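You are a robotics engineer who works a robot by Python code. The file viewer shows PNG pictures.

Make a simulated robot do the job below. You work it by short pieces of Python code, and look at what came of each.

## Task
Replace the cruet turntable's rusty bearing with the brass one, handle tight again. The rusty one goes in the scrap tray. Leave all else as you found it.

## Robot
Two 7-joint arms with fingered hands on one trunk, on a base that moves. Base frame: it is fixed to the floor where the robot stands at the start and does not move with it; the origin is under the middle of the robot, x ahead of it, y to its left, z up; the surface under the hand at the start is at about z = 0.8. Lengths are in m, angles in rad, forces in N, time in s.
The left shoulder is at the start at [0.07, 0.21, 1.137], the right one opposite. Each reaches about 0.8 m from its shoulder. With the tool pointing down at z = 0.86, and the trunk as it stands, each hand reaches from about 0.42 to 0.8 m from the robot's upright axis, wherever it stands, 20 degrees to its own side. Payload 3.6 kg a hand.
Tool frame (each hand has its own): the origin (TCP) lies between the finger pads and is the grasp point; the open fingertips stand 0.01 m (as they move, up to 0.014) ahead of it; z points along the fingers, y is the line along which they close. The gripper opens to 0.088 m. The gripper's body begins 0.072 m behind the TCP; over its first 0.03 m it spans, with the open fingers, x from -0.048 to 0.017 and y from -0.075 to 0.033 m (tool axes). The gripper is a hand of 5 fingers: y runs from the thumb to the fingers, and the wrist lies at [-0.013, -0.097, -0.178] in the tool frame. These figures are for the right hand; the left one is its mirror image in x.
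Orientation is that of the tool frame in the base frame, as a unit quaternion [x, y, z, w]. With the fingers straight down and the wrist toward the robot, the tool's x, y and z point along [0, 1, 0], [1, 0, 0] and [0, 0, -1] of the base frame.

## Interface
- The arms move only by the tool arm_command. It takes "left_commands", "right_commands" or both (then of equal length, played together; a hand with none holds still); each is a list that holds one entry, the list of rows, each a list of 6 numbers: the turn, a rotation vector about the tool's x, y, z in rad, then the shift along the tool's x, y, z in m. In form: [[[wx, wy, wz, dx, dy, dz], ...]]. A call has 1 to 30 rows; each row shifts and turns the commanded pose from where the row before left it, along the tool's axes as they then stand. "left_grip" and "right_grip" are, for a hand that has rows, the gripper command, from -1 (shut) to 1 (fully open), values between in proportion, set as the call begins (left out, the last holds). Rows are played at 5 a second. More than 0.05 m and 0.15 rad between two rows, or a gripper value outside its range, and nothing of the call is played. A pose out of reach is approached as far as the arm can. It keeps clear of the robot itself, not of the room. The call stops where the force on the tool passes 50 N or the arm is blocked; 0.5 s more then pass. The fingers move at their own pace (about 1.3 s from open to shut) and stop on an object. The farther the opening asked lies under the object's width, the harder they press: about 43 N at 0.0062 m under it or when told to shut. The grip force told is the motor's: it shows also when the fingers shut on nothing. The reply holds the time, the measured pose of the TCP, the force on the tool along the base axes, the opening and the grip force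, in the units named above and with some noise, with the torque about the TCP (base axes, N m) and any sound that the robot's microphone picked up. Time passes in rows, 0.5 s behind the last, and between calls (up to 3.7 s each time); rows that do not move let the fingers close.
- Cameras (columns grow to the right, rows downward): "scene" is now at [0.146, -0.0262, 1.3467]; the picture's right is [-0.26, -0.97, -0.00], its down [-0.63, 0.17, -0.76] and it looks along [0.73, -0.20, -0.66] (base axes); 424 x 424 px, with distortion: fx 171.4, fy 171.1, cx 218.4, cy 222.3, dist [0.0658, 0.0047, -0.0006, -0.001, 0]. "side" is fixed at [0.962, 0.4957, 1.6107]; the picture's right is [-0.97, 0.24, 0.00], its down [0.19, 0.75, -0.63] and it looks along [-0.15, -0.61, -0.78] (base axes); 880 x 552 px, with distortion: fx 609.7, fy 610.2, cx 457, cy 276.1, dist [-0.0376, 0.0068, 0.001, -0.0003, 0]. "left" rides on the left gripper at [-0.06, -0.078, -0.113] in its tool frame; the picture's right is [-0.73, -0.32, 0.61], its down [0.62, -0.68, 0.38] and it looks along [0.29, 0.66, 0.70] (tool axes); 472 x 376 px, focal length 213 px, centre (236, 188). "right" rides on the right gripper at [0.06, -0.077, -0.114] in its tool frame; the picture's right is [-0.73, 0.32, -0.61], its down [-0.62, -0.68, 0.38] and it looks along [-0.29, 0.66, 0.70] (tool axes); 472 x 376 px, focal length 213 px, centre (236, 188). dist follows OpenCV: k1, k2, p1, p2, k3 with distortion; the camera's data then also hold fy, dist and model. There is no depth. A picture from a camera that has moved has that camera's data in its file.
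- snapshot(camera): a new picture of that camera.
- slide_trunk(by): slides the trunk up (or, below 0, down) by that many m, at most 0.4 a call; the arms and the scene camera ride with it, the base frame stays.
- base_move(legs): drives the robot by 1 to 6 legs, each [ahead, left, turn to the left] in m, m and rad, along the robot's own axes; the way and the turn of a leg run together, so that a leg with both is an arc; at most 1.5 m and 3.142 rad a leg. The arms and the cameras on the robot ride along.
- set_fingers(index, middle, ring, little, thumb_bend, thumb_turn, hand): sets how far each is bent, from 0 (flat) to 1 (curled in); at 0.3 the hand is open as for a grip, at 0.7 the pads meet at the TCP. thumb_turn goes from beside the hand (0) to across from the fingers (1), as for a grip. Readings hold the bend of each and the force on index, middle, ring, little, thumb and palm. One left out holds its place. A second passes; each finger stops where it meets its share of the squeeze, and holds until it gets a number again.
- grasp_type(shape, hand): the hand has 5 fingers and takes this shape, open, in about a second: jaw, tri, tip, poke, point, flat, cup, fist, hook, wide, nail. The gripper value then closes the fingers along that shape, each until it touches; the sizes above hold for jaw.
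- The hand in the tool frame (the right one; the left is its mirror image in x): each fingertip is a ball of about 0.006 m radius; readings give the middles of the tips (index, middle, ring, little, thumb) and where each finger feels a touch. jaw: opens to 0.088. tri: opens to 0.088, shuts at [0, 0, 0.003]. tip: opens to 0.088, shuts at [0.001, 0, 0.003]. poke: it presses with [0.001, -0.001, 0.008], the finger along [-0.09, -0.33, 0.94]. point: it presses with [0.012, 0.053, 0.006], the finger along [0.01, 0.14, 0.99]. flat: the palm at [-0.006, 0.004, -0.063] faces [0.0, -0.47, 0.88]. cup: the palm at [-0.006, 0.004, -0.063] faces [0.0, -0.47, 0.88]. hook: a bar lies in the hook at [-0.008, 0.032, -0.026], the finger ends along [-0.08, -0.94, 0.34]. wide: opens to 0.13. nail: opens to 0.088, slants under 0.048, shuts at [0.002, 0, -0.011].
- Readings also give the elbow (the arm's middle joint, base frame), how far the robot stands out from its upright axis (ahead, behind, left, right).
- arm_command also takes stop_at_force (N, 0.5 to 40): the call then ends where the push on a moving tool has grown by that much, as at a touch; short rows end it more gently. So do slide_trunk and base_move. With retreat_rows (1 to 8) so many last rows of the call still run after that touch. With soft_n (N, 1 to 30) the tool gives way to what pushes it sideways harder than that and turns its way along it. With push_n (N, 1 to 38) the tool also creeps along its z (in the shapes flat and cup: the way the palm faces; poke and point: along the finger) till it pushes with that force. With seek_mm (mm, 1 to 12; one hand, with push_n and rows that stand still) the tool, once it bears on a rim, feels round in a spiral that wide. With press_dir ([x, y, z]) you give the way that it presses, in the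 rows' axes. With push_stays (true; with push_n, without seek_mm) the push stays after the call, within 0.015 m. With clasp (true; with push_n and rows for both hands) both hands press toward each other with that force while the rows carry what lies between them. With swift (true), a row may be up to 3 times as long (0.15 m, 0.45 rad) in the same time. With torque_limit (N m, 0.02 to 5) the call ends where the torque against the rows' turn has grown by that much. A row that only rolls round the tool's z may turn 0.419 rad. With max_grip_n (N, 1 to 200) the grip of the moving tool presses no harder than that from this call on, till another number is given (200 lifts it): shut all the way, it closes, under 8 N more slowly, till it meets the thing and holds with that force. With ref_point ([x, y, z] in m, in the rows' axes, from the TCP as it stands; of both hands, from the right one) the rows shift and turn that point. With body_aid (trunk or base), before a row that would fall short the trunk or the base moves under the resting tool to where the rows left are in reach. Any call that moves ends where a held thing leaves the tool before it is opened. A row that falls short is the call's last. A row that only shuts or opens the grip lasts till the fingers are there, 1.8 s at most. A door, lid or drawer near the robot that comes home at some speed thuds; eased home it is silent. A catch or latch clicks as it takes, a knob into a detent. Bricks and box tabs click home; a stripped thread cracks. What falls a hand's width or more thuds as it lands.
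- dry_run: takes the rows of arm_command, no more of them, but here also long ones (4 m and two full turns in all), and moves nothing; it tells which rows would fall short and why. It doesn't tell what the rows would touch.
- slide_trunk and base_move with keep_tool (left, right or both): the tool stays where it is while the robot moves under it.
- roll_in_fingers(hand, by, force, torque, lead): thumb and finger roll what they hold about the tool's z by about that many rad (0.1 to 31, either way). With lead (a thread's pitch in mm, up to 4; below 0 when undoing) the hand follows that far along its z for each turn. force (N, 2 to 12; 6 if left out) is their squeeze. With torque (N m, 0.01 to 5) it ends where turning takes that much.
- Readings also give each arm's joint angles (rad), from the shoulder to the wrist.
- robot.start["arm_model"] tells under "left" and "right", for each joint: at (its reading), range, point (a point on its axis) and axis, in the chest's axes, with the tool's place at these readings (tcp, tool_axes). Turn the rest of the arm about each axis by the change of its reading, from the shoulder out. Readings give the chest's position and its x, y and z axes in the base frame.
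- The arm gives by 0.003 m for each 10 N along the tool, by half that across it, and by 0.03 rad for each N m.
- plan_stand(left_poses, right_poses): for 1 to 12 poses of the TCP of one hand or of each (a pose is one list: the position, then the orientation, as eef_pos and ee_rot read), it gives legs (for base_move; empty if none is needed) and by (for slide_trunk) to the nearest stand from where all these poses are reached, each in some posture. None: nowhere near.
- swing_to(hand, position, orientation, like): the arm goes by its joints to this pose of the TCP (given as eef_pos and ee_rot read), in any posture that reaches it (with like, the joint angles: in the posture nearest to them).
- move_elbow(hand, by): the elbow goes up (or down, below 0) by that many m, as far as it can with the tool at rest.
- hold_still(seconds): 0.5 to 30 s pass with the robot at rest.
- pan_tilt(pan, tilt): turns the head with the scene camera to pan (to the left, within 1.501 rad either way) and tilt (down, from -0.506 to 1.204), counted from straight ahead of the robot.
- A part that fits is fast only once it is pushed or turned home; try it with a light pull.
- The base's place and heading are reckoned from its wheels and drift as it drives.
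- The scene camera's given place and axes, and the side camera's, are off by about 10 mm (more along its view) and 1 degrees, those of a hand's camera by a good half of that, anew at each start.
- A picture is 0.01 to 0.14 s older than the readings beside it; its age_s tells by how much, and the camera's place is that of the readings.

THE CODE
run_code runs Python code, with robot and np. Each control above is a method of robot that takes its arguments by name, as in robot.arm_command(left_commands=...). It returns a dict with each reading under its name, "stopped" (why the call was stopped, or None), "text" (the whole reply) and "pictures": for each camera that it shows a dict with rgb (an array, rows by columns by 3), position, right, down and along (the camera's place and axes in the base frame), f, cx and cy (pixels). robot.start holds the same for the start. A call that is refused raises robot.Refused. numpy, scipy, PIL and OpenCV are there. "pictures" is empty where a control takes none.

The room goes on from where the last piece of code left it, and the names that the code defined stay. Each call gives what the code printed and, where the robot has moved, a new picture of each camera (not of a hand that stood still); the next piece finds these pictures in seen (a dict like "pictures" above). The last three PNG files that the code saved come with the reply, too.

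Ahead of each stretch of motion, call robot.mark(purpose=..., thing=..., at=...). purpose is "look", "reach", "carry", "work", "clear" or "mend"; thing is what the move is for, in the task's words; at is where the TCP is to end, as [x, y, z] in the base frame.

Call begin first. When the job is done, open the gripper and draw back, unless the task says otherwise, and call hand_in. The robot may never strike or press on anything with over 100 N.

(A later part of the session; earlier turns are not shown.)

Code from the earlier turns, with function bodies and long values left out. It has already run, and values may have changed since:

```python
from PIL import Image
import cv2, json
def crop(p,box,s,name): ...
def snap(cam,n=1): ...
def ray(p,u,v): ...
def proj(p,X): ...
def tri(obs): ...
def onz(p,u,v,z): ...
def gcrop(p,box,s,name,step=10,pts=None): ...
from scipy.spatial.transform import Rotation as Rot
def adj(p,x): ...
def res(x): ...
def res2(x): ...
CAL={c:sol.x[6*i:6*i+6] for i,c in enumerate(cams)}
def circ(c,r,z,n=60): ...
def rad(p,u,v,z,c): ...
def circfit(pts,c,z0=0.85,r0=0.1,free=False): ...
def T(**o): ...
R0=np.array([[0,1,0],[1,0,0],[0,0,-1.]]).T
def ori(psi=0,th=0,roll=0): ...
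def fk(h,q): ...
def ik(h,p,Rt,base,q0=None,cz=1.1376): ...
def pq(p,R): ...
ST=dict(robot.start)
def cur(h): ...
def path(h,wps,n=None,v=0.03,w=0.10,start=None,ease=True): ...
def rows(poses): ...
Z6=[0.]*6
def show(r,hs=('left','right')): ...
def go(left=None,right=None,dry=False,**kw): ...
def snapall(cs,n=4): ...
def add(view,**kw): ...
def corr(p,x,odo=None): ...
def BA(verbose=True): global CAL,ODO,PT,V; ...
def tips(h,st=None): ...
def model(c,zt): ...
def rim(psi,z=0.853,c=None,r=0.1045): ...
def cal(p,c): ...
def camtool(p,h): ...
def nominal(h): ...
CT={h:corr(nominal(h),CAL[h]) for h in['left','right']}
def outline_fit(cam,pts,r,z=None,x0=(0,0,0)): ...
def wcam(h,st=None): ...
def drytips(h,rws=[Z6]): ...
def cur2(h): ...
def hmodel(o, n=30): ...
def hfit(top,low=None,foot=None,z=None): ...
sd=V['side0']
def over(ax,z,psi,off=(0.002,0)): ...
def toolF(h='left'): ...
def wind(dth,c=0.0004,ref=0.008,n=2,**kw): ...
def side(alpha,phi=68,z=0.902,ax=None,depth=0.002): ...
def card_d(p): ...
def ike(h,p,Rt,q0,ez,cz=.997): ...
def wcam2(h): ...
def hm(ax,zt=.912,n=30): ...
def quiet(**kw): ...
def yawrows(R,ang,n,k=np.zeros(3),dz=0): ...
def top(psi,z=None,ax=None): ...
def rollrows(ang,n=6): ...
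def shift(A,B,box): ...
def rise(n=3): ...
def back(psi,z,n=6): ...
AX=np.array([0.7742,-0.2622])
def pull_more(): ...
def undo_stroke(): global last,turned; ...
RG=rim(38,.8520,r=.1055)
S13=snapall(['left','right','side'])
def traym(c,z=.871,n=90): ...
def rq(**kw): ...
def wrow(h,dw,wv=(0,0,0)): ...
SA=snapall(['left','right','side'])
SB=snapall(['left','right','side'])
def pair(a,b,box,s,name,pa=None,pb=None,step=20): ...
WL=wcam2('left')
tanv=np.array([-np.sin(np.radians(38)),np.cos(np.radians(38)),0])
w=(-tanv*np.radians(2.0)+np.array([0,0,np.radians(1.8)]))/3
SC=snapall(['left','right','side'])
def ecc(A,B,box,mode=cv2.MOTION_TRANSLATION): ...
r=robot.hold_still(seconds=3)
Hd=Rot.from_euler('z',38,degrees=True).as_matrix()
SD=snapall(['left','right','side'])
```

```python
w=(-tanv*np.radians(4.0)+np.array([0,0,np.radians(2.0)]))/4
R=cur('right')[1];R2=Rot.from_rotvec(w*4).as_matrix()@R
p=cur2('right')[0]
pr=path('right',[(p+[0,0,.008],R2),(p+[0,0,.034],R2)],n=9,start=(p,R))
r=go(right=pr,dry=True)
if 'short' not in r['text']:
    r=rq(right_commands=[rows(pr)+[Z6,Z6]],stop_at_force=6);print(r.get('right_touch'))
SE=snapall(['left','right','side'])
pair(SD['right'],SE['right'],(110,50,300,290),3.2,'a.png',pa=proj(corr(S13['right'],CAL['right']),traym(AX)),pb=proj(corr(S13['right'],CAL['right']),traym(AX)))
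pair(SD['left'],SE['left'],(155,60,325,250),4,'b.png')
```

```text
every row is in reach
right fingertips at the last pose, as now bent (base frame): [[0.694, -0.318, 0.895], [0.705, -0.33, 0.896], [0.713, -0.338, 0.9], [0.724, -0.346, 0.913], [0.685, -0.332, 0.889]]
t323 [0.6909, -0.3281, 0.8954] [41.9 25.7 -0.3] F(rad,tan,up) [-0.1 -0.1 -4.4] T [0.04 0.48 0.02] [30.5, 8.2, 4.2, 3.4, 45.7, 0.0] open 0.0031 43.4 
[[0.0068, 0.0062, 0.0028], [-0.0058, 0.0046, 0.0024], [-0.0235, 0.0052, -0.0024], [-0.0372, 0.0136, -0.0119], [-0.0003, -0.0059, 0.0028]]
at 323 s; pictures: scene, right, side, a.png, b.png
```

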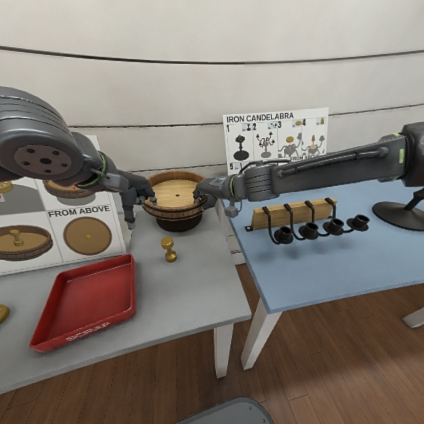

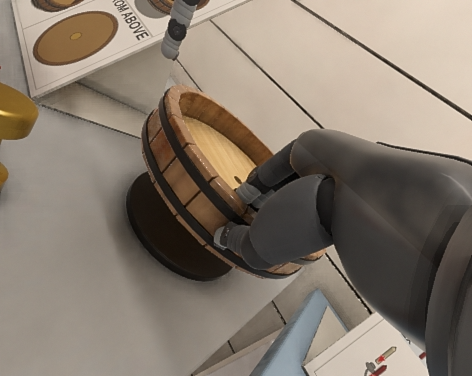

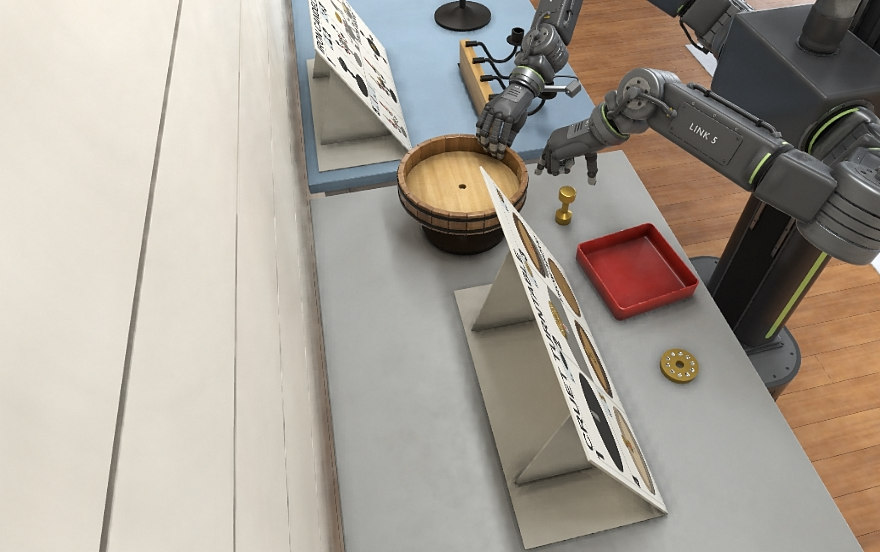

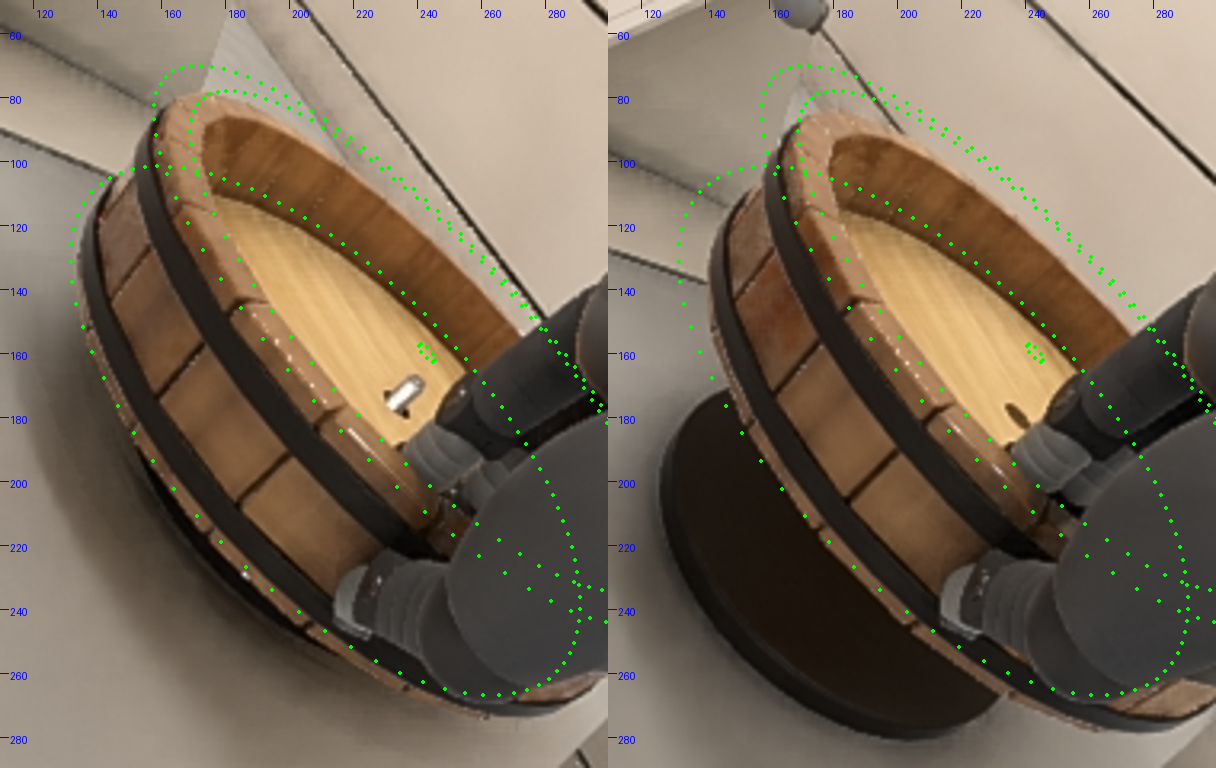

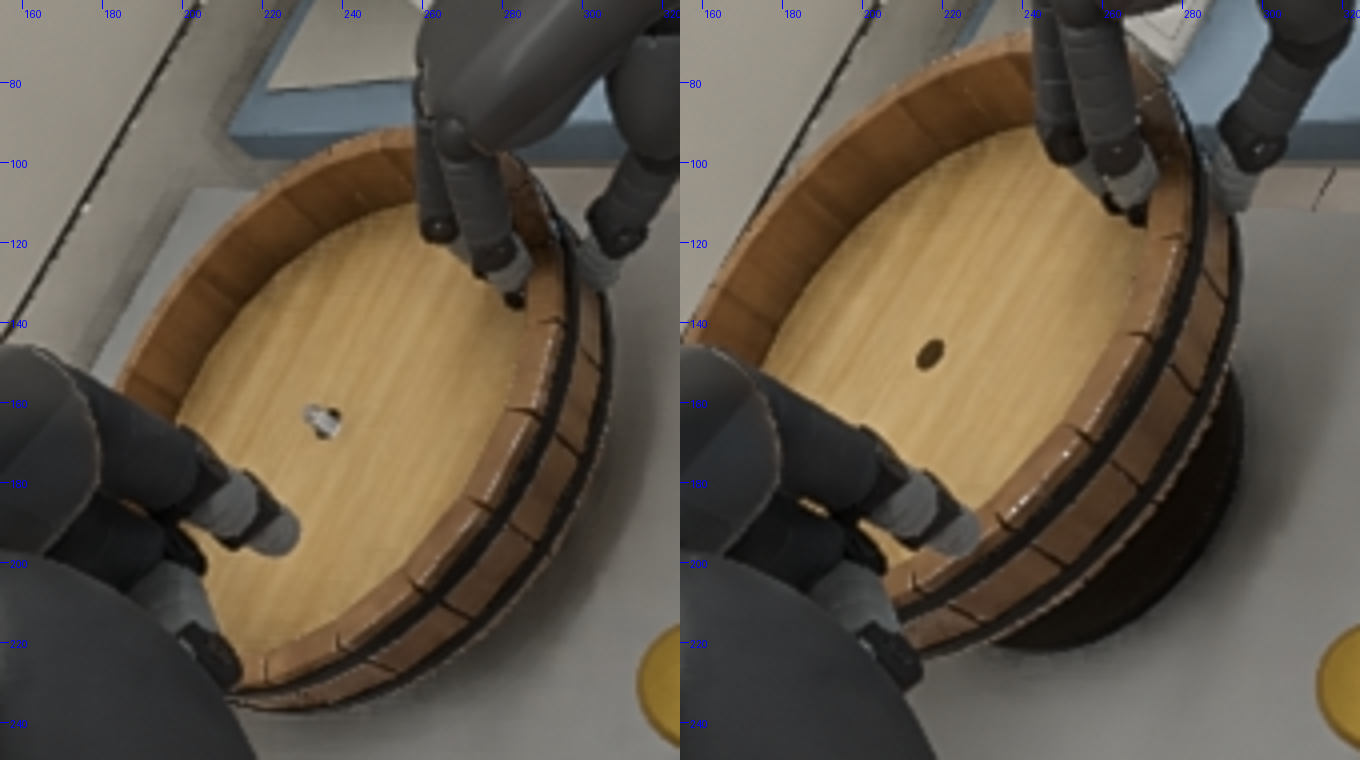

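```python
p,R=cur2('right');P_UP=(p.copy(),R.copy());print(p)
ASIDE=p+[-.01,-.24,.085]
robot.mark(purpose="carry",thing="the wooden tray, held aside",at=[float(x) for x in ASIDE])
pr=path('right',[(p+[0,-.05,.022],R),(p+[-.004,-.13,.062],R),(ASIDE,R)],v=.02,start=(p,R));print(len(pr))
r=go(right=pr,dry=True)
if 'short' not in r['text']:
    r=rq(right_commands=[rows(pr)]);print(r.get('right_touch'),r['right_joint angles'],r['right_elbow'])
    if not r['stopped']:
        robot.mark(purpose="reach",thing="the rusty bearing",at=[*AX,0.829])
        show(robot.grasp_type(shape='tri',hand='left'),['left'])
        pl=path('left',[(np.array([0.735,-0.245,0.925]),ori(-30)),(np.r_[AX,.875],ori(-30))],v=.025,start=cur2('left'))
        r=go(left=pl,left_grip=0.85)
SF=snapall(['left','right','side'])
WL=wcam2('left')
gcrop(SF['left'],(160,130,400,360),4.5,'a.png',pts=np.r_[proj(WL,circ(AX,.0285,.831)),proj(WL,circ(AX,.004,.854,10))])
gcrop(SF['side'],(400,140,540,270),7,'b.png',pts=np.r_[proj(sd,circ(AX,.0285,.831,30)),proj(sd,circ(AX,.004,.854,6))])
```

```text
[ 0.6904 -0.3277  0.8952]
17
every row is in reach
right fingertips at the last pose, as now bent (base frame): [[0.683, -0.558, 0.98], [0.69, -0.567, 0.981], [0.703, -0.58, 0.984], [0.712, -0.587, 0.996], [0.675, -0.573, 0.974]]
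t327 [0.6787, -0.5696, 0.9802] [41.8 25.8 -0.1] F(rad,tan,up) [ 0.2  0.1 -5. ] T [ 0.02  0.49 -0.02] [29.3, 7.3, 4.9, 1.4, 43.8, 0.0] open 0.0028 43.0 
[[0.0058, 0.0065, 0.0027], [-0.0082, 0.0053, 0.0023], [-0.022, 0.0052, -0.0027], [-0.036, 0.0122, -0.0126], [0.0023, -0.0052, 0.0038]] [-0.325, 2.377, -0.026, 1.663, 0.536, 0.613, 1.517] [0.2838, -0.6768, 1.1988]
t 328.2 stopped: None
  left [0.625, -0.1914, 0.9457] psi,th,roll [-30.2  -0.    0. ] F [0.4, 0.8, 0.5] T [0.0, 0.0, 0.03] open 0.0864 grip 0.0 [0.0, 0.0, 0.0, 0.1, 0.0, 0.1]
  * right_touch [[0.0063, 0.0065, 0.0034], [-0.0084, 0.0047, 0.0012], [-0.0215, 0.0048, -0.0017], [-0.0357, 0.012, -0.0116], [0.001, -0.0059, 0.0031]]
t 330.7 stopped: None
  left [0.773, -0.2636, 0.8752] psi,th,roll [-30.3  -0.1  -0.1] F [0.0, 0.1, 0.4] T [0.04, 0.02, 0.02] open 0.0812 grip 0.0 [0.0, 0.0, 0.1, 0.1, 0.0, 0.0]
  * right_touch [[0.006, 0.0062, 0.0037], [-0.0083, 0.0048, 0.0004], [-0.0226, 0.0053, -0.0031], [-0.0362, 0.0117, -0.0121], [0.0012, -0.0064, 0.0032]]
  * left joints allow a turn about the tool's z of [0.873, -1.396]
at 331 s; pictures: scene, right, left, side, a.png, b.png
```

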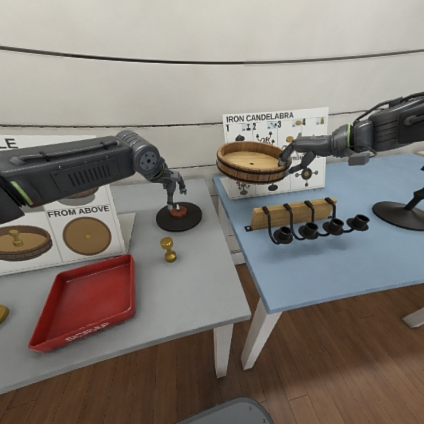

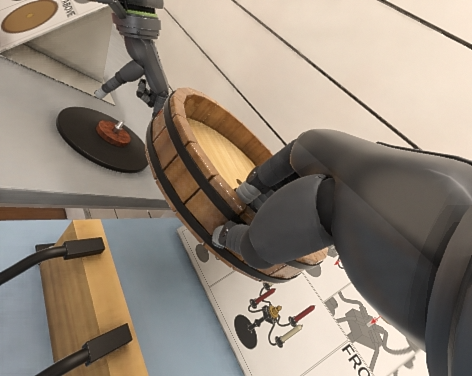

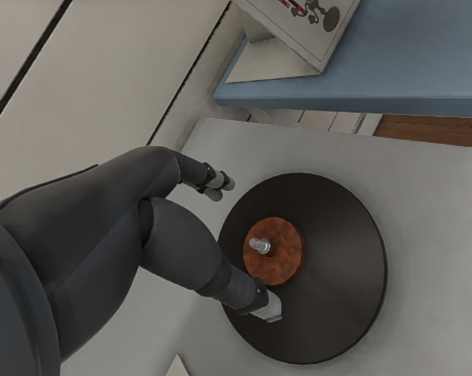

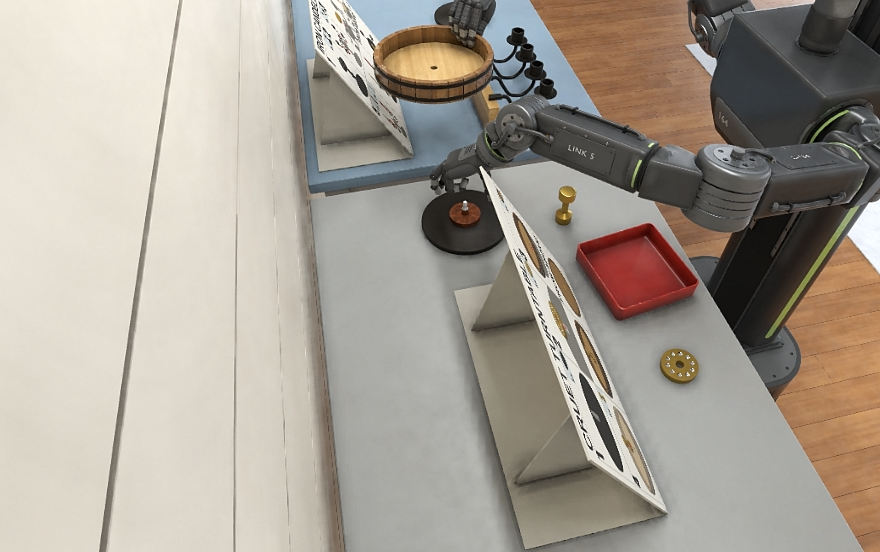

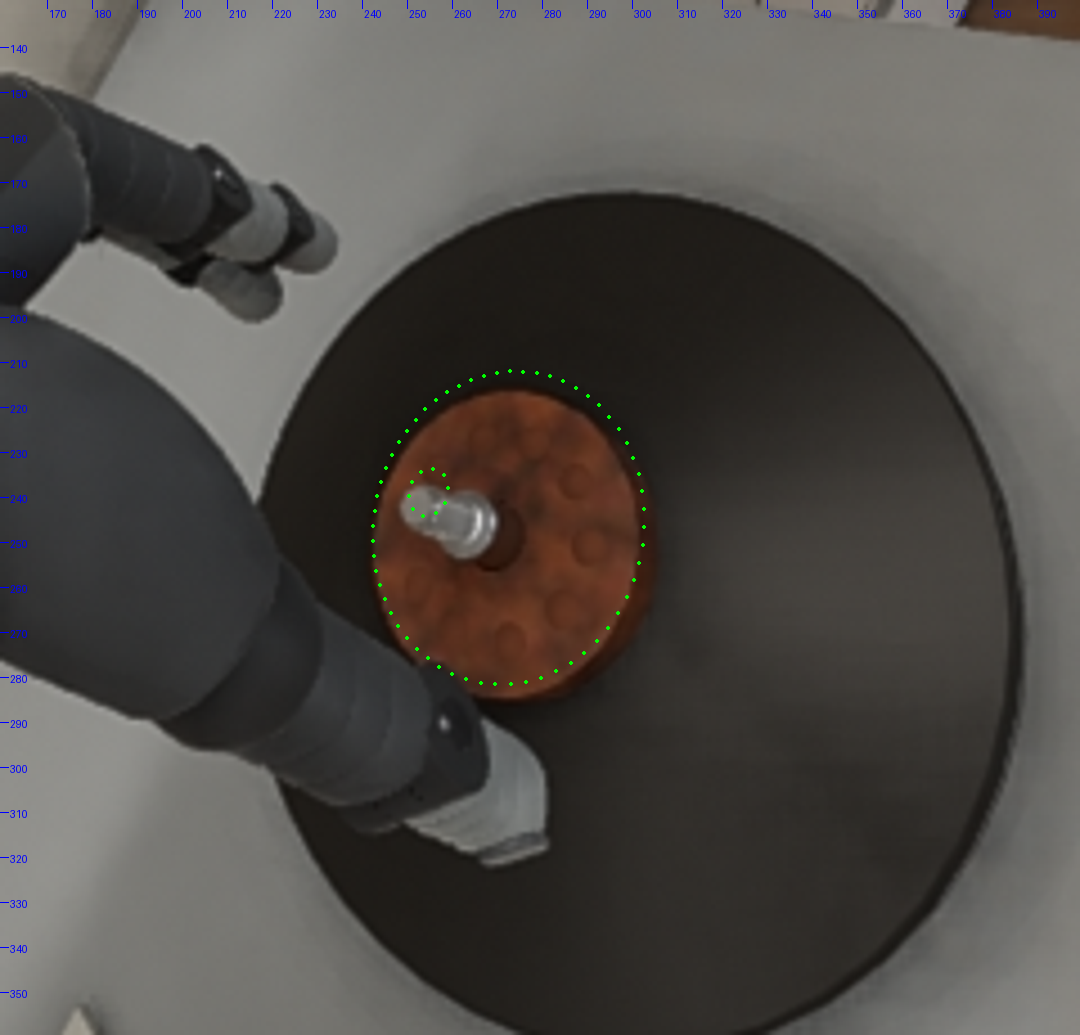

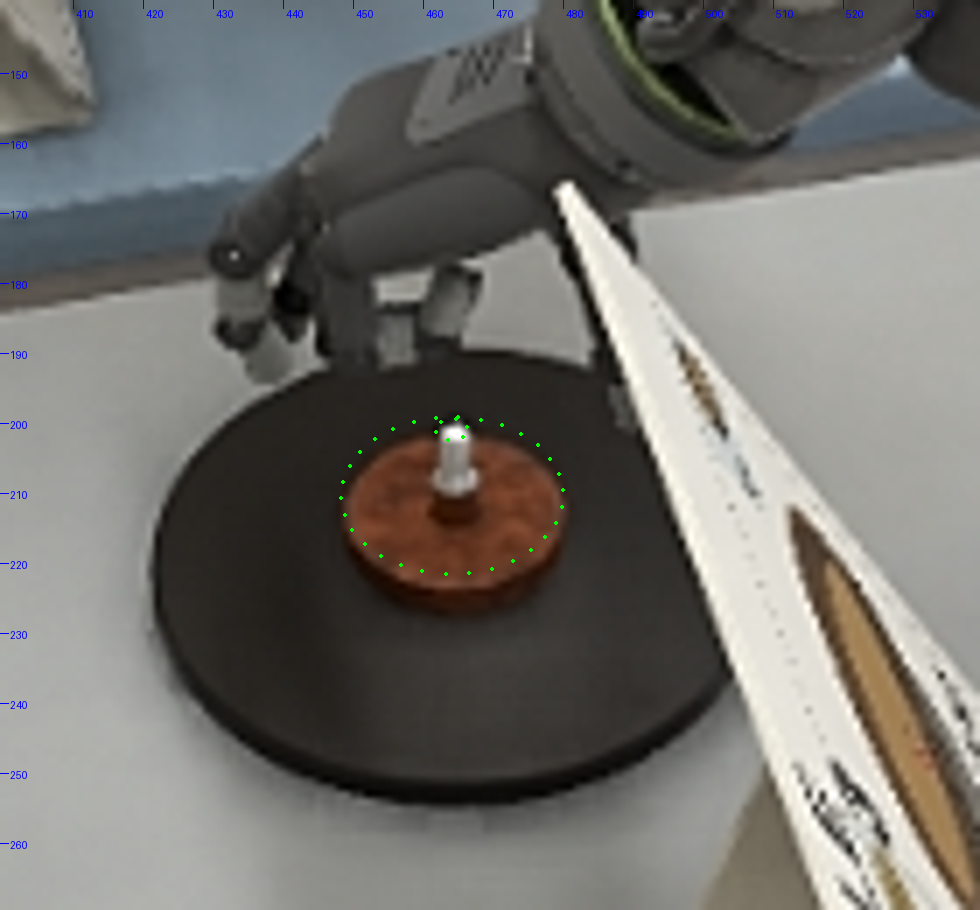

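```python
gcrop(SF['right'],(50,85,170,185),9,'b.png',pts=np.r_[proj(wcam2('right'),circ(AX,.0285,.831,30)),proj(wcam2('right'),circ(AX,.004,.854,6))])
gcrop(SF['left'],(232,205,315,295),11,'a.png',step=5)
pts=[(273,216),(302.5,247),(271,284.7),(242,250),(255,222.5),(295,272),(292,224)]
print(cur2('left')[0])
for r_ in [.0285,.028,.029]: print(r_,outline_fit(WL,pts,r_,x0=(*AX,.83)))
print('side',outline_fit(sd,[(448.7,212.3),(480.5,212),(465,223.8),(455,203.3),(475,203.5)],.0285,z=.831,x0=(*AX,.83)))
print('spindle top',tri([(WL,253.3,241.8),(sd,464.0,200.3)]),'shoulder',tri([(WL,263,246),(sd,464,206.6)]))
print('base',outline_fit(WL,[(299,172),(383,270),(218,240),(370,315),(222,305),(250,187),(350,193)],.077,x0=(*AX,.81)))
```

```text
[ 0.7738 -0.2623  0.8755]
0.0285 (array([ 0.7742, -0.2592,  0.8291]), array([-0.3 ,  0.44, -0.42,  0.16,  0.22,  0.16, -0.29]))
0.028 (array([ 0.7725, -0.2595,  0.8319]), array([-0.3 ,  0.43, -0.41,  0.16,  0.22,  0.16, -0.28]))
0.029 (array([ 0.7759, -0.2589,  0.8262]), array([-0.31,  0.44, -0.42,  0.17,  0.23,  0.16, -0.29]))
side (array([ 0.7745, -0.257 ,  0.83  ]), array([ 0.17, -0.02,  0.5 ,  0.19,  0.46]))
spindle top (array([ 0.7738, -0.2606,  0.856 ]), [0.001, 0.001]) shoulder (array([ 0.774 , -0.26  ,  0.8411]), [0.001, 0.001])
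base (array([ 0.7739, -0.2605,  0.8149]), array([-0.34,  0.36, -1.21, -0.24,  0.57,  1.16, -0.34]))
at 331 s; pictures: scene, side, b.png, a.png
```

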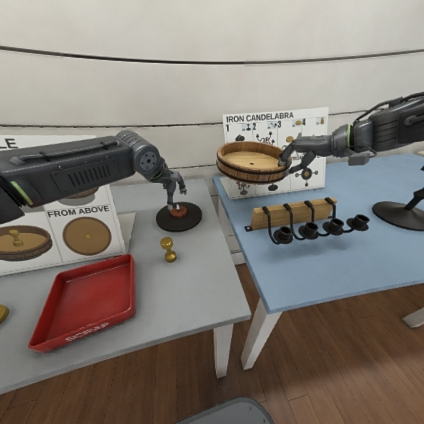

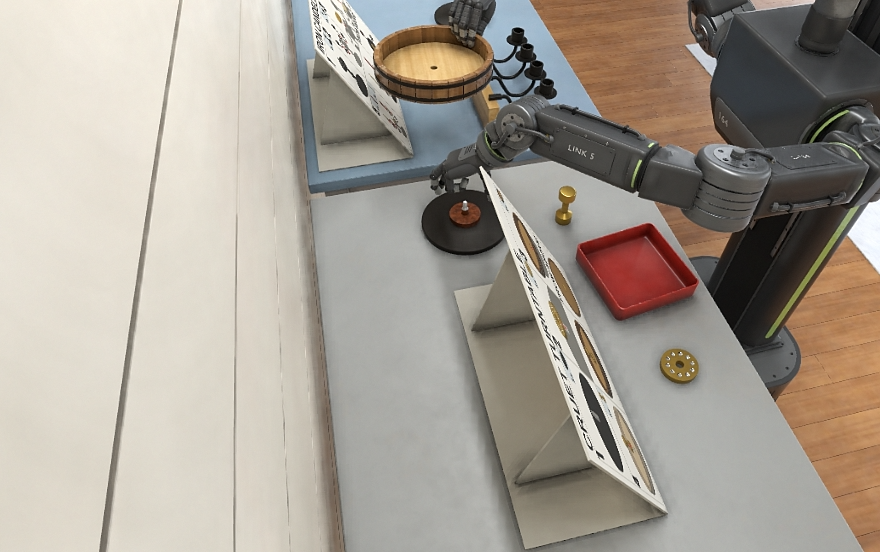

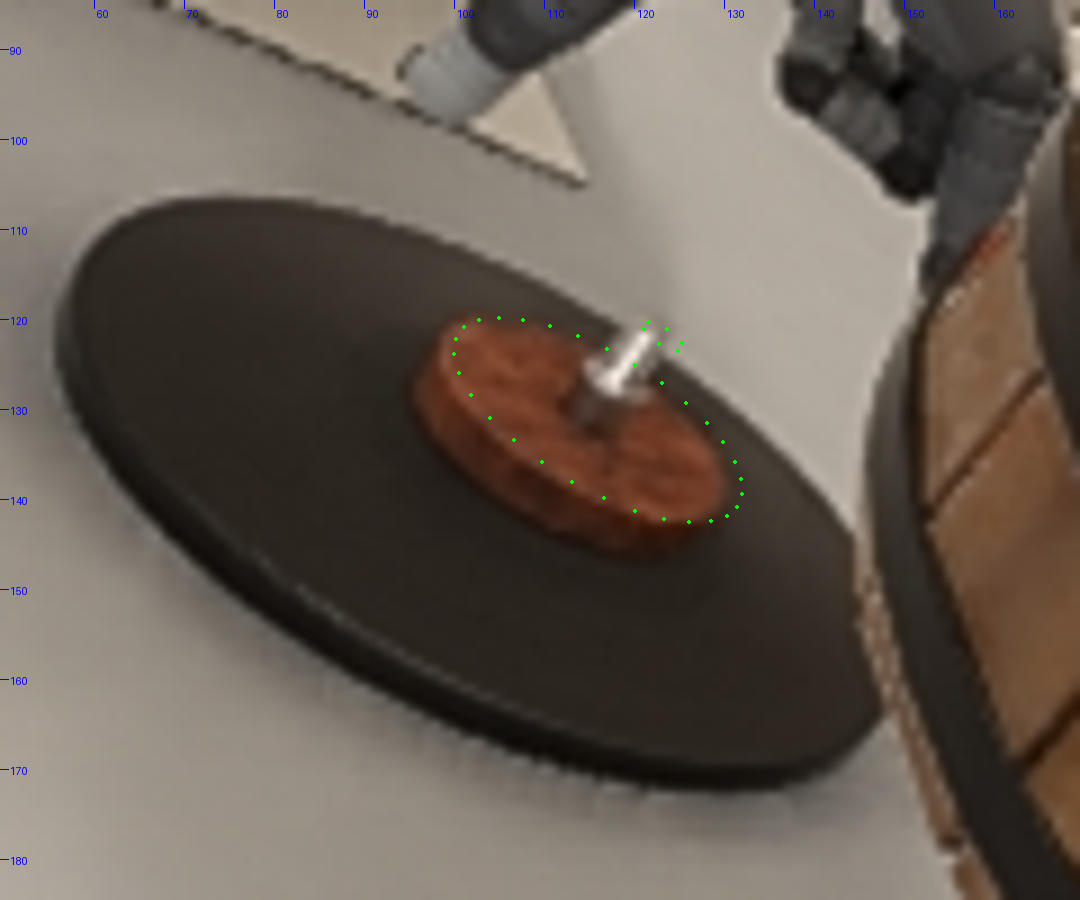

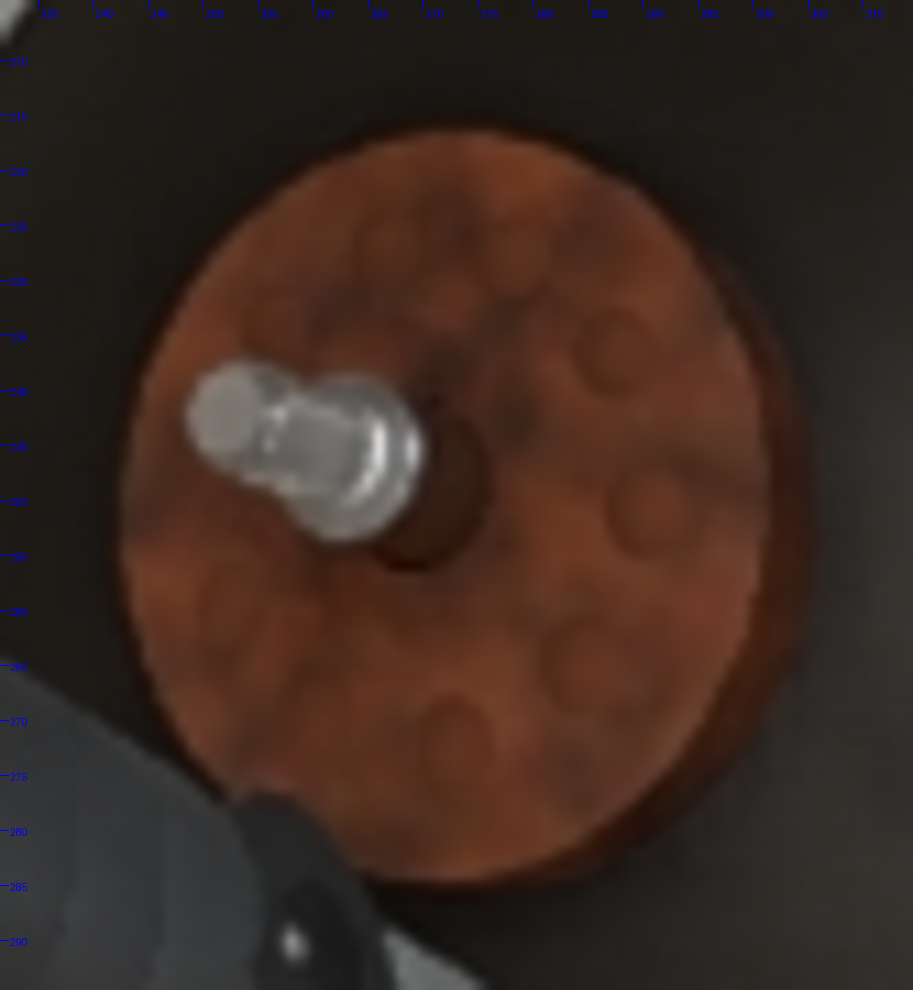

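```python
AX=np.array([0.7740,-0.2601])
robot.mark(purpose="reach",thing="the rusty bearing",at=[*AX,0.8285])
pl=path('left',[(np.r_[AX,.838],ori(-30))],n=5,start=cur2('left'))
r=quiet(left_commands=[rows(pl)],left_grip=0.6)
if not r['stopped']:
    p=cur2('left')[0];print(p)
    r=quiet(left_commands=[[wrow('left',(np.r_[AX,.8280]-p)/4)]*4],stop_at_force=2)
    print(cur2('left')[0],r.get('left_touch'),r['left_fingertips'])
SG=snapall(['left','right'])
gcrop(SG['left'],(170,150,320,330),6,'a.png',pts=np.r_[proj(CT['left'],circ([0,0],.0285,-.0015)),proj(CT['left'],circ([0,0],.003,-.027,10))])
gcrop(SG['right'],(50,65,170,185),8,'b.png')
```

```text
t332 psi -29.8 [0.7744, -0.2597, 0.839] F [-0.2, -0.8, -0.2] T [-0.01, 0.06, 0.03] idx [-6.8 42.5  3.3] th [  0.1 -42.9   3.2] [0.0, 0.0, 0.0] open 0.0715  []
[ 0.7747 -0.2604  0.8377]
t334 psi -29.8 [0.7727, -0.2601, 0.8273] F [1.2, 0.1, 0.0] T [0.02, -0.01, -0.01] idx [-6.8 42.5  3.3] th [  0.1 -42.9   3.2] [0.1, 0.1, 0.0] open 0.0715  []
[ 0.7741 -0.2597  0.8281] None [[-0.0068, 0.0425, 0.0033], [0.0077, 0.0404, 0.0026], [0.021, -0.0067, -0.0459], [0.0317, -0.0066, -0.0524], [0.0001, -0.0429, 0.0032]]
at 333 s; pictures: scene, left, side, a.png, b.png
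```

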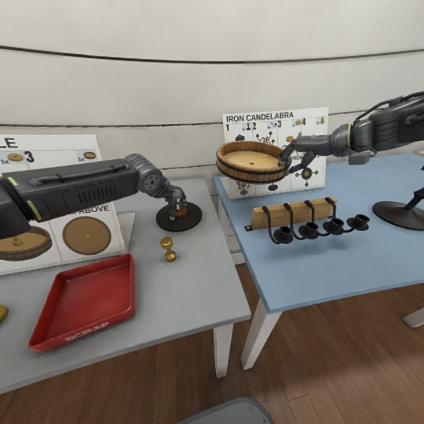

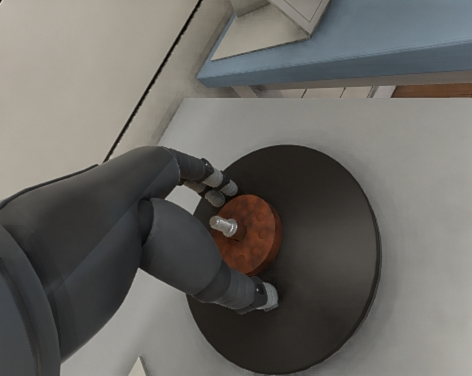

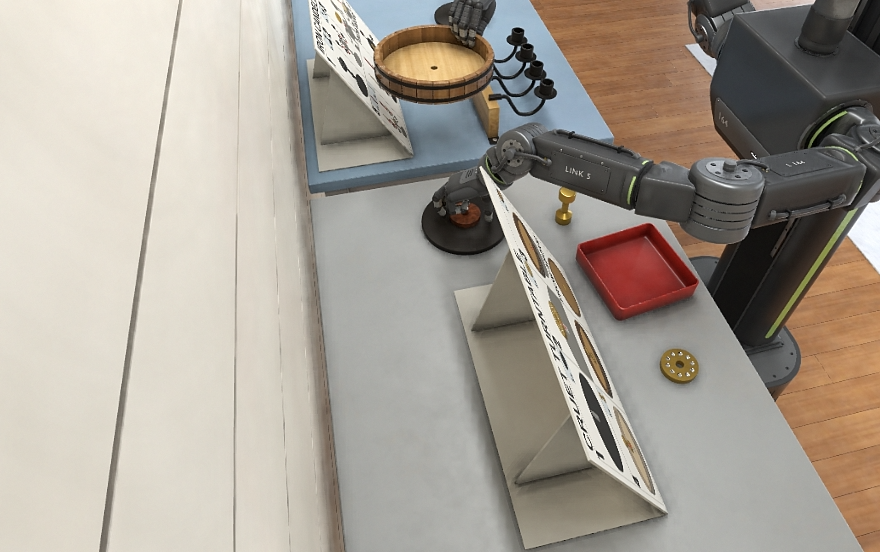

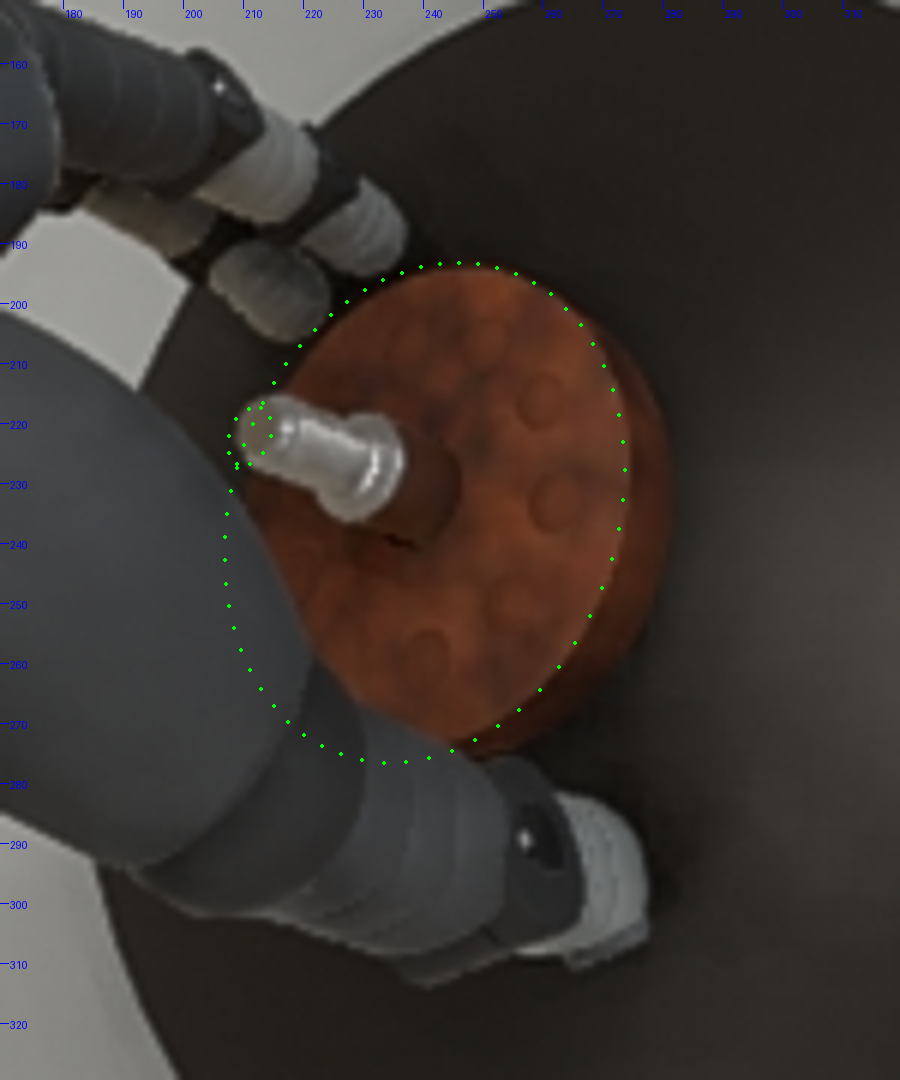

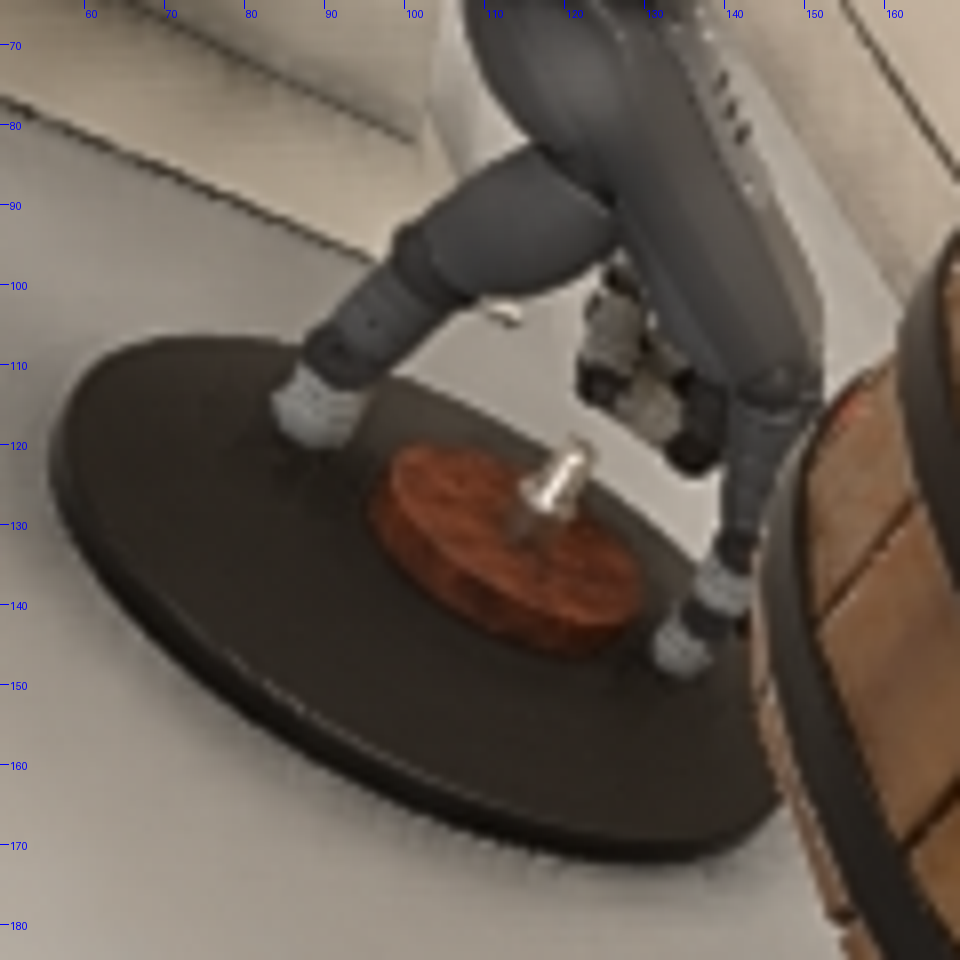

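```python
P_SEAT=cur2('left')
robot.mark(purpose="carry",thing="the rusty bearing, to the scrap tray",at=[0.535,-0.065,0.817])
r=quiet(left_commands=[[Z6,Z6]],left_grip=-1,max_grip_n=15);print(r.get('left_touch'),r.get('left_mean force'))
if not r['stopped'] and r['left_opening']>.04:
    r=quiet(left_commands=[[[0,0,0,0,0,-d] for d in (.003,.005,.006,.007,.008,.008,.006)]+[Z6,Z6]],stop_at_force=7);print(r.get('left_touch'),r.get('left_mean force'))
print(r['right_finger forces'],r['right_touch'])
SH=snapall(['left','right'])
gcrop(SH['left'],(170,150,320,330),6,'a.png',pts=np.r_[proj(CT['left'],circ([0,0],.0285,-.0015))])
gcrop(SH['right'],(50,55,300,290),4,'b.png')
```

```text
t336 psi -29.8 [0.7729, -0.2599, 0.8271] F [-0.4, -1.0, 0.4] T [0.01, -0.03, 0.01] idx [-8.4 31.7  3.7] th [  0.6 -29.8   2.8] [7.4, 7.4, 13.5] open 0.0469  []
[[-0.0067, 0.0272, 0.0031], [0.0058, 0.0273, 0.0028], None, None, [-0.0006, -0.026, 0.0029]] [0.66, -0.11, -0.17]
t339 psi -29.8 [0.773, -0.2593, 0.8708] F [-0.6, 0.1, -2.5] T [-0.03, -0.02, 0.0] idx [-8.4 31.7  3.7] th [  0.6 -29.8   2.8] [7.2, 7.2, 14.3] open 0.0465  []
[[-0.0073, 0.027, 0.0035], [0.0056, 0.0268, 0.0038], None, None, [-0.0011, -0.0273, 0.0029]] [-0.28, -0.05, -1.87]
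[31.5, 6.4, 6.7, 1.8, 46.1, 0.0] [[0.0058, 0.0058, 0.0037], [-0.0089, 0.0055, 0.0017], [-0.0231, 0.0052, -0.0016], [-0.036, 0.0138, -0.0133], [0.0016, -0.0065, 0.0034]]
at 339 s; pictures: scene, left, side, a.png, b.png
```

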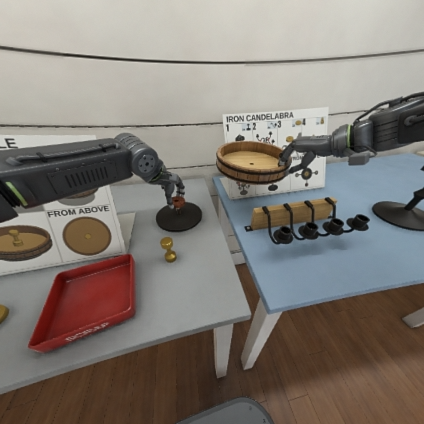

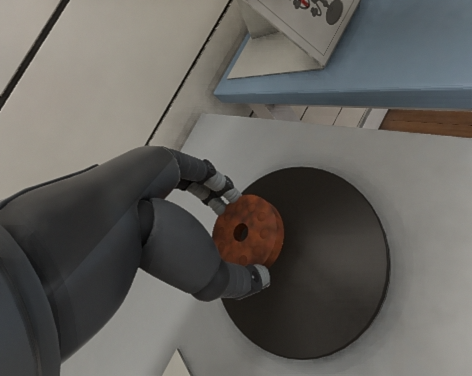

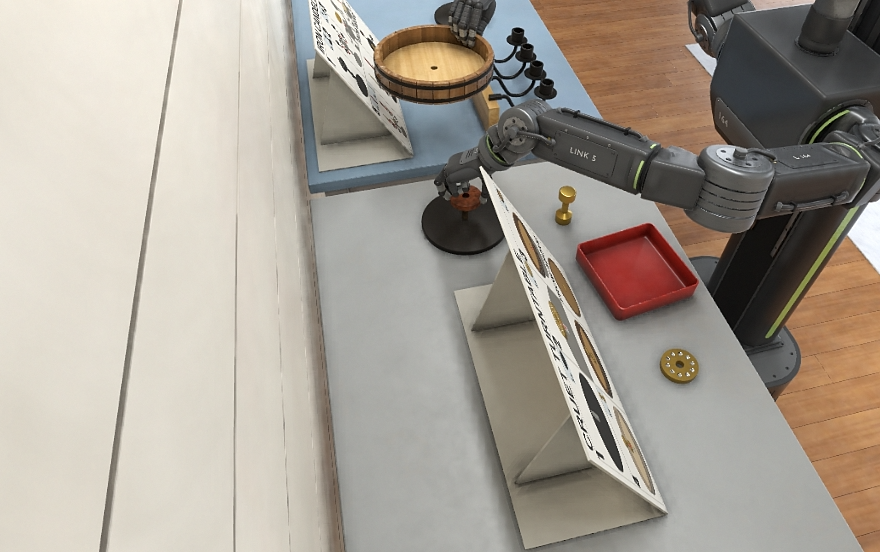

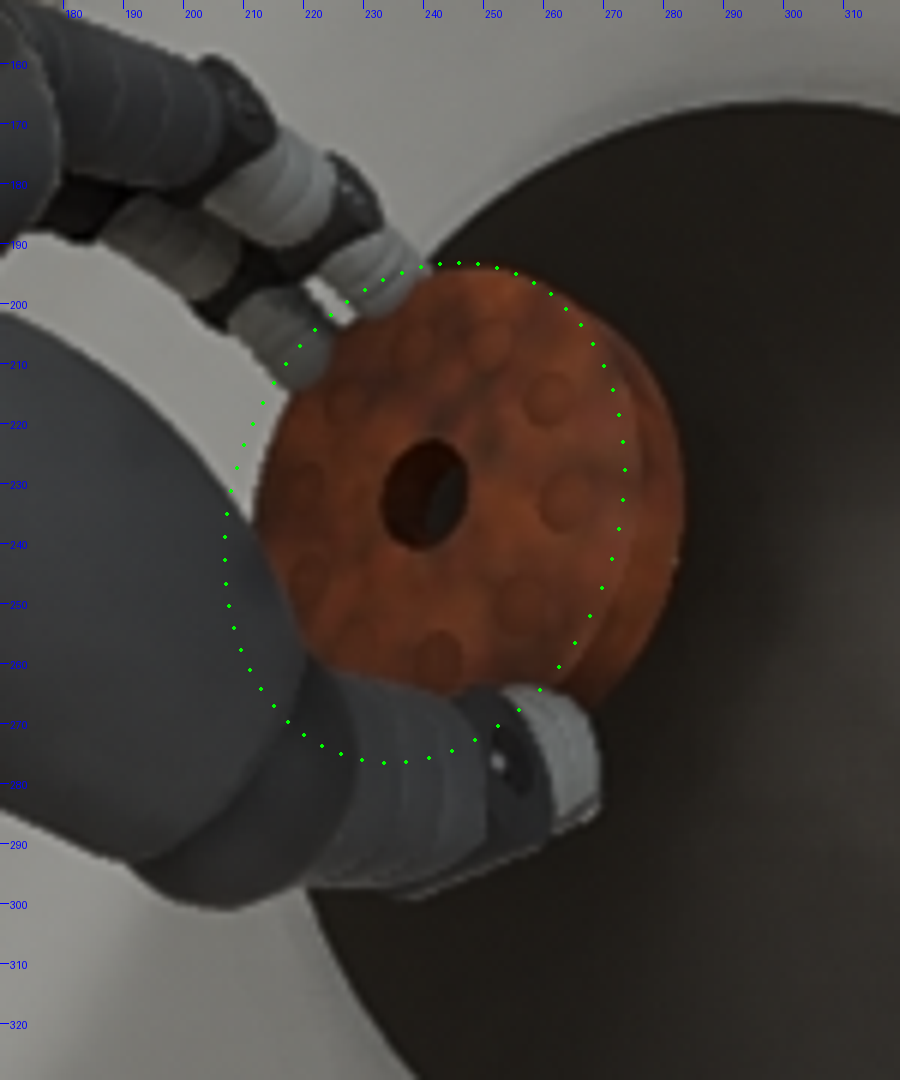

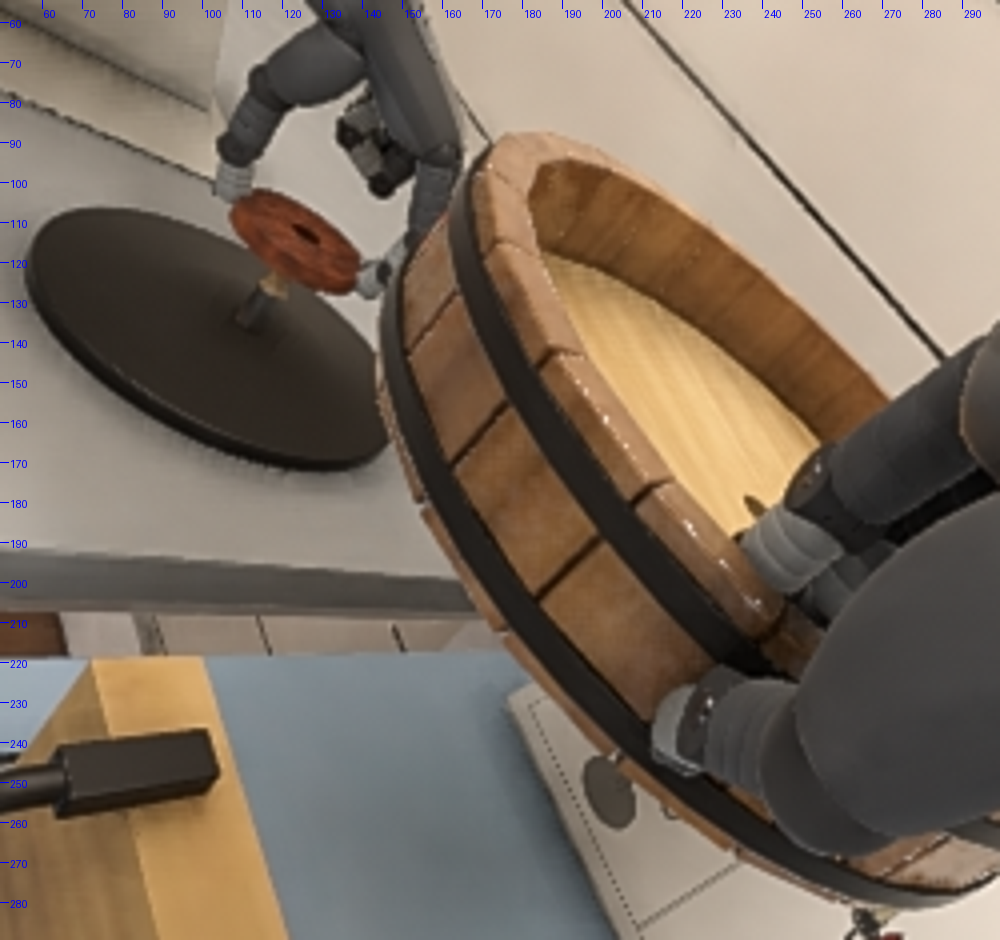

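```python
SCR=np.array([0.536,-0.070])
p,R=cur2('left')
pl=path('left',[(np.array([0.735,-0.252,0.903]),ori(-30)),(np.array([0.62,-0.17,0.915]),ori(-32)),(np.r_[SCR+[.004,-.008],.875],ori(-35)),(np.r_[SCR,.824],ori(-35))],v=.028,start=(p,R));print(len(pl))
r=go(left=pl,dry=True)
if 'short' not in r['text']:
    r=quiet(left_commands=[rows(pl)])
    if not r['stopped']:
        r=quiet(left_commands=[[[0,0,0,0,0,.003]]*5],stop_at_force=2.5);print(cur2('left')[0],r['left_joint angles'],r.get('left_touch'))
```

```text
18
every row is in reach
left fingertips at the last pose, as now bent (base frame): [[0.557, -0.094, 0.821], [0.565, -0.081, 0.821], [0.545, -0.051, 0.879], [0.551, -0.042, 0.884], [0.512, -0.053, 0.821]]
t343 psi -34.8 [0.5347, -0.0683, 0.8236] F [0.2, 0.2, -1.1] T [0.01, -0.02, 0.0] idx [-6.9 30.6  4.4] th [  0.6 -29.8   2.8] [7.9, 7.8, 14.1] open 0.0468  []
t344 psi -34.8 [0.5349, -0.0683, 0.8164] F [-0.6, 0.5, -0.2] T [-0.04, -0.04, -0.01] idx [-6.8 31.3  3.7] th [ -1.1 -30.1   3.6] [7.9, 8.1, 14.3] open 0.0468 stopped in row 5 (left hand): the force on the tool changed by as much as was asked; the commanded pose now lies on the row's line, as far along as the tool got []
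[ 0.5362 -0.0699  0.816 ] [1.894, 1.278, -1.939, 2.382, 1.23, -0.906, 0.62] [[-0.0068, 0.0273, 0.0033], [0.0059, 0.0277, 0.0033], None, None, [-0.0003, -0.0274, 0.003]]
at 344 s; pictures: scene, left, side
```

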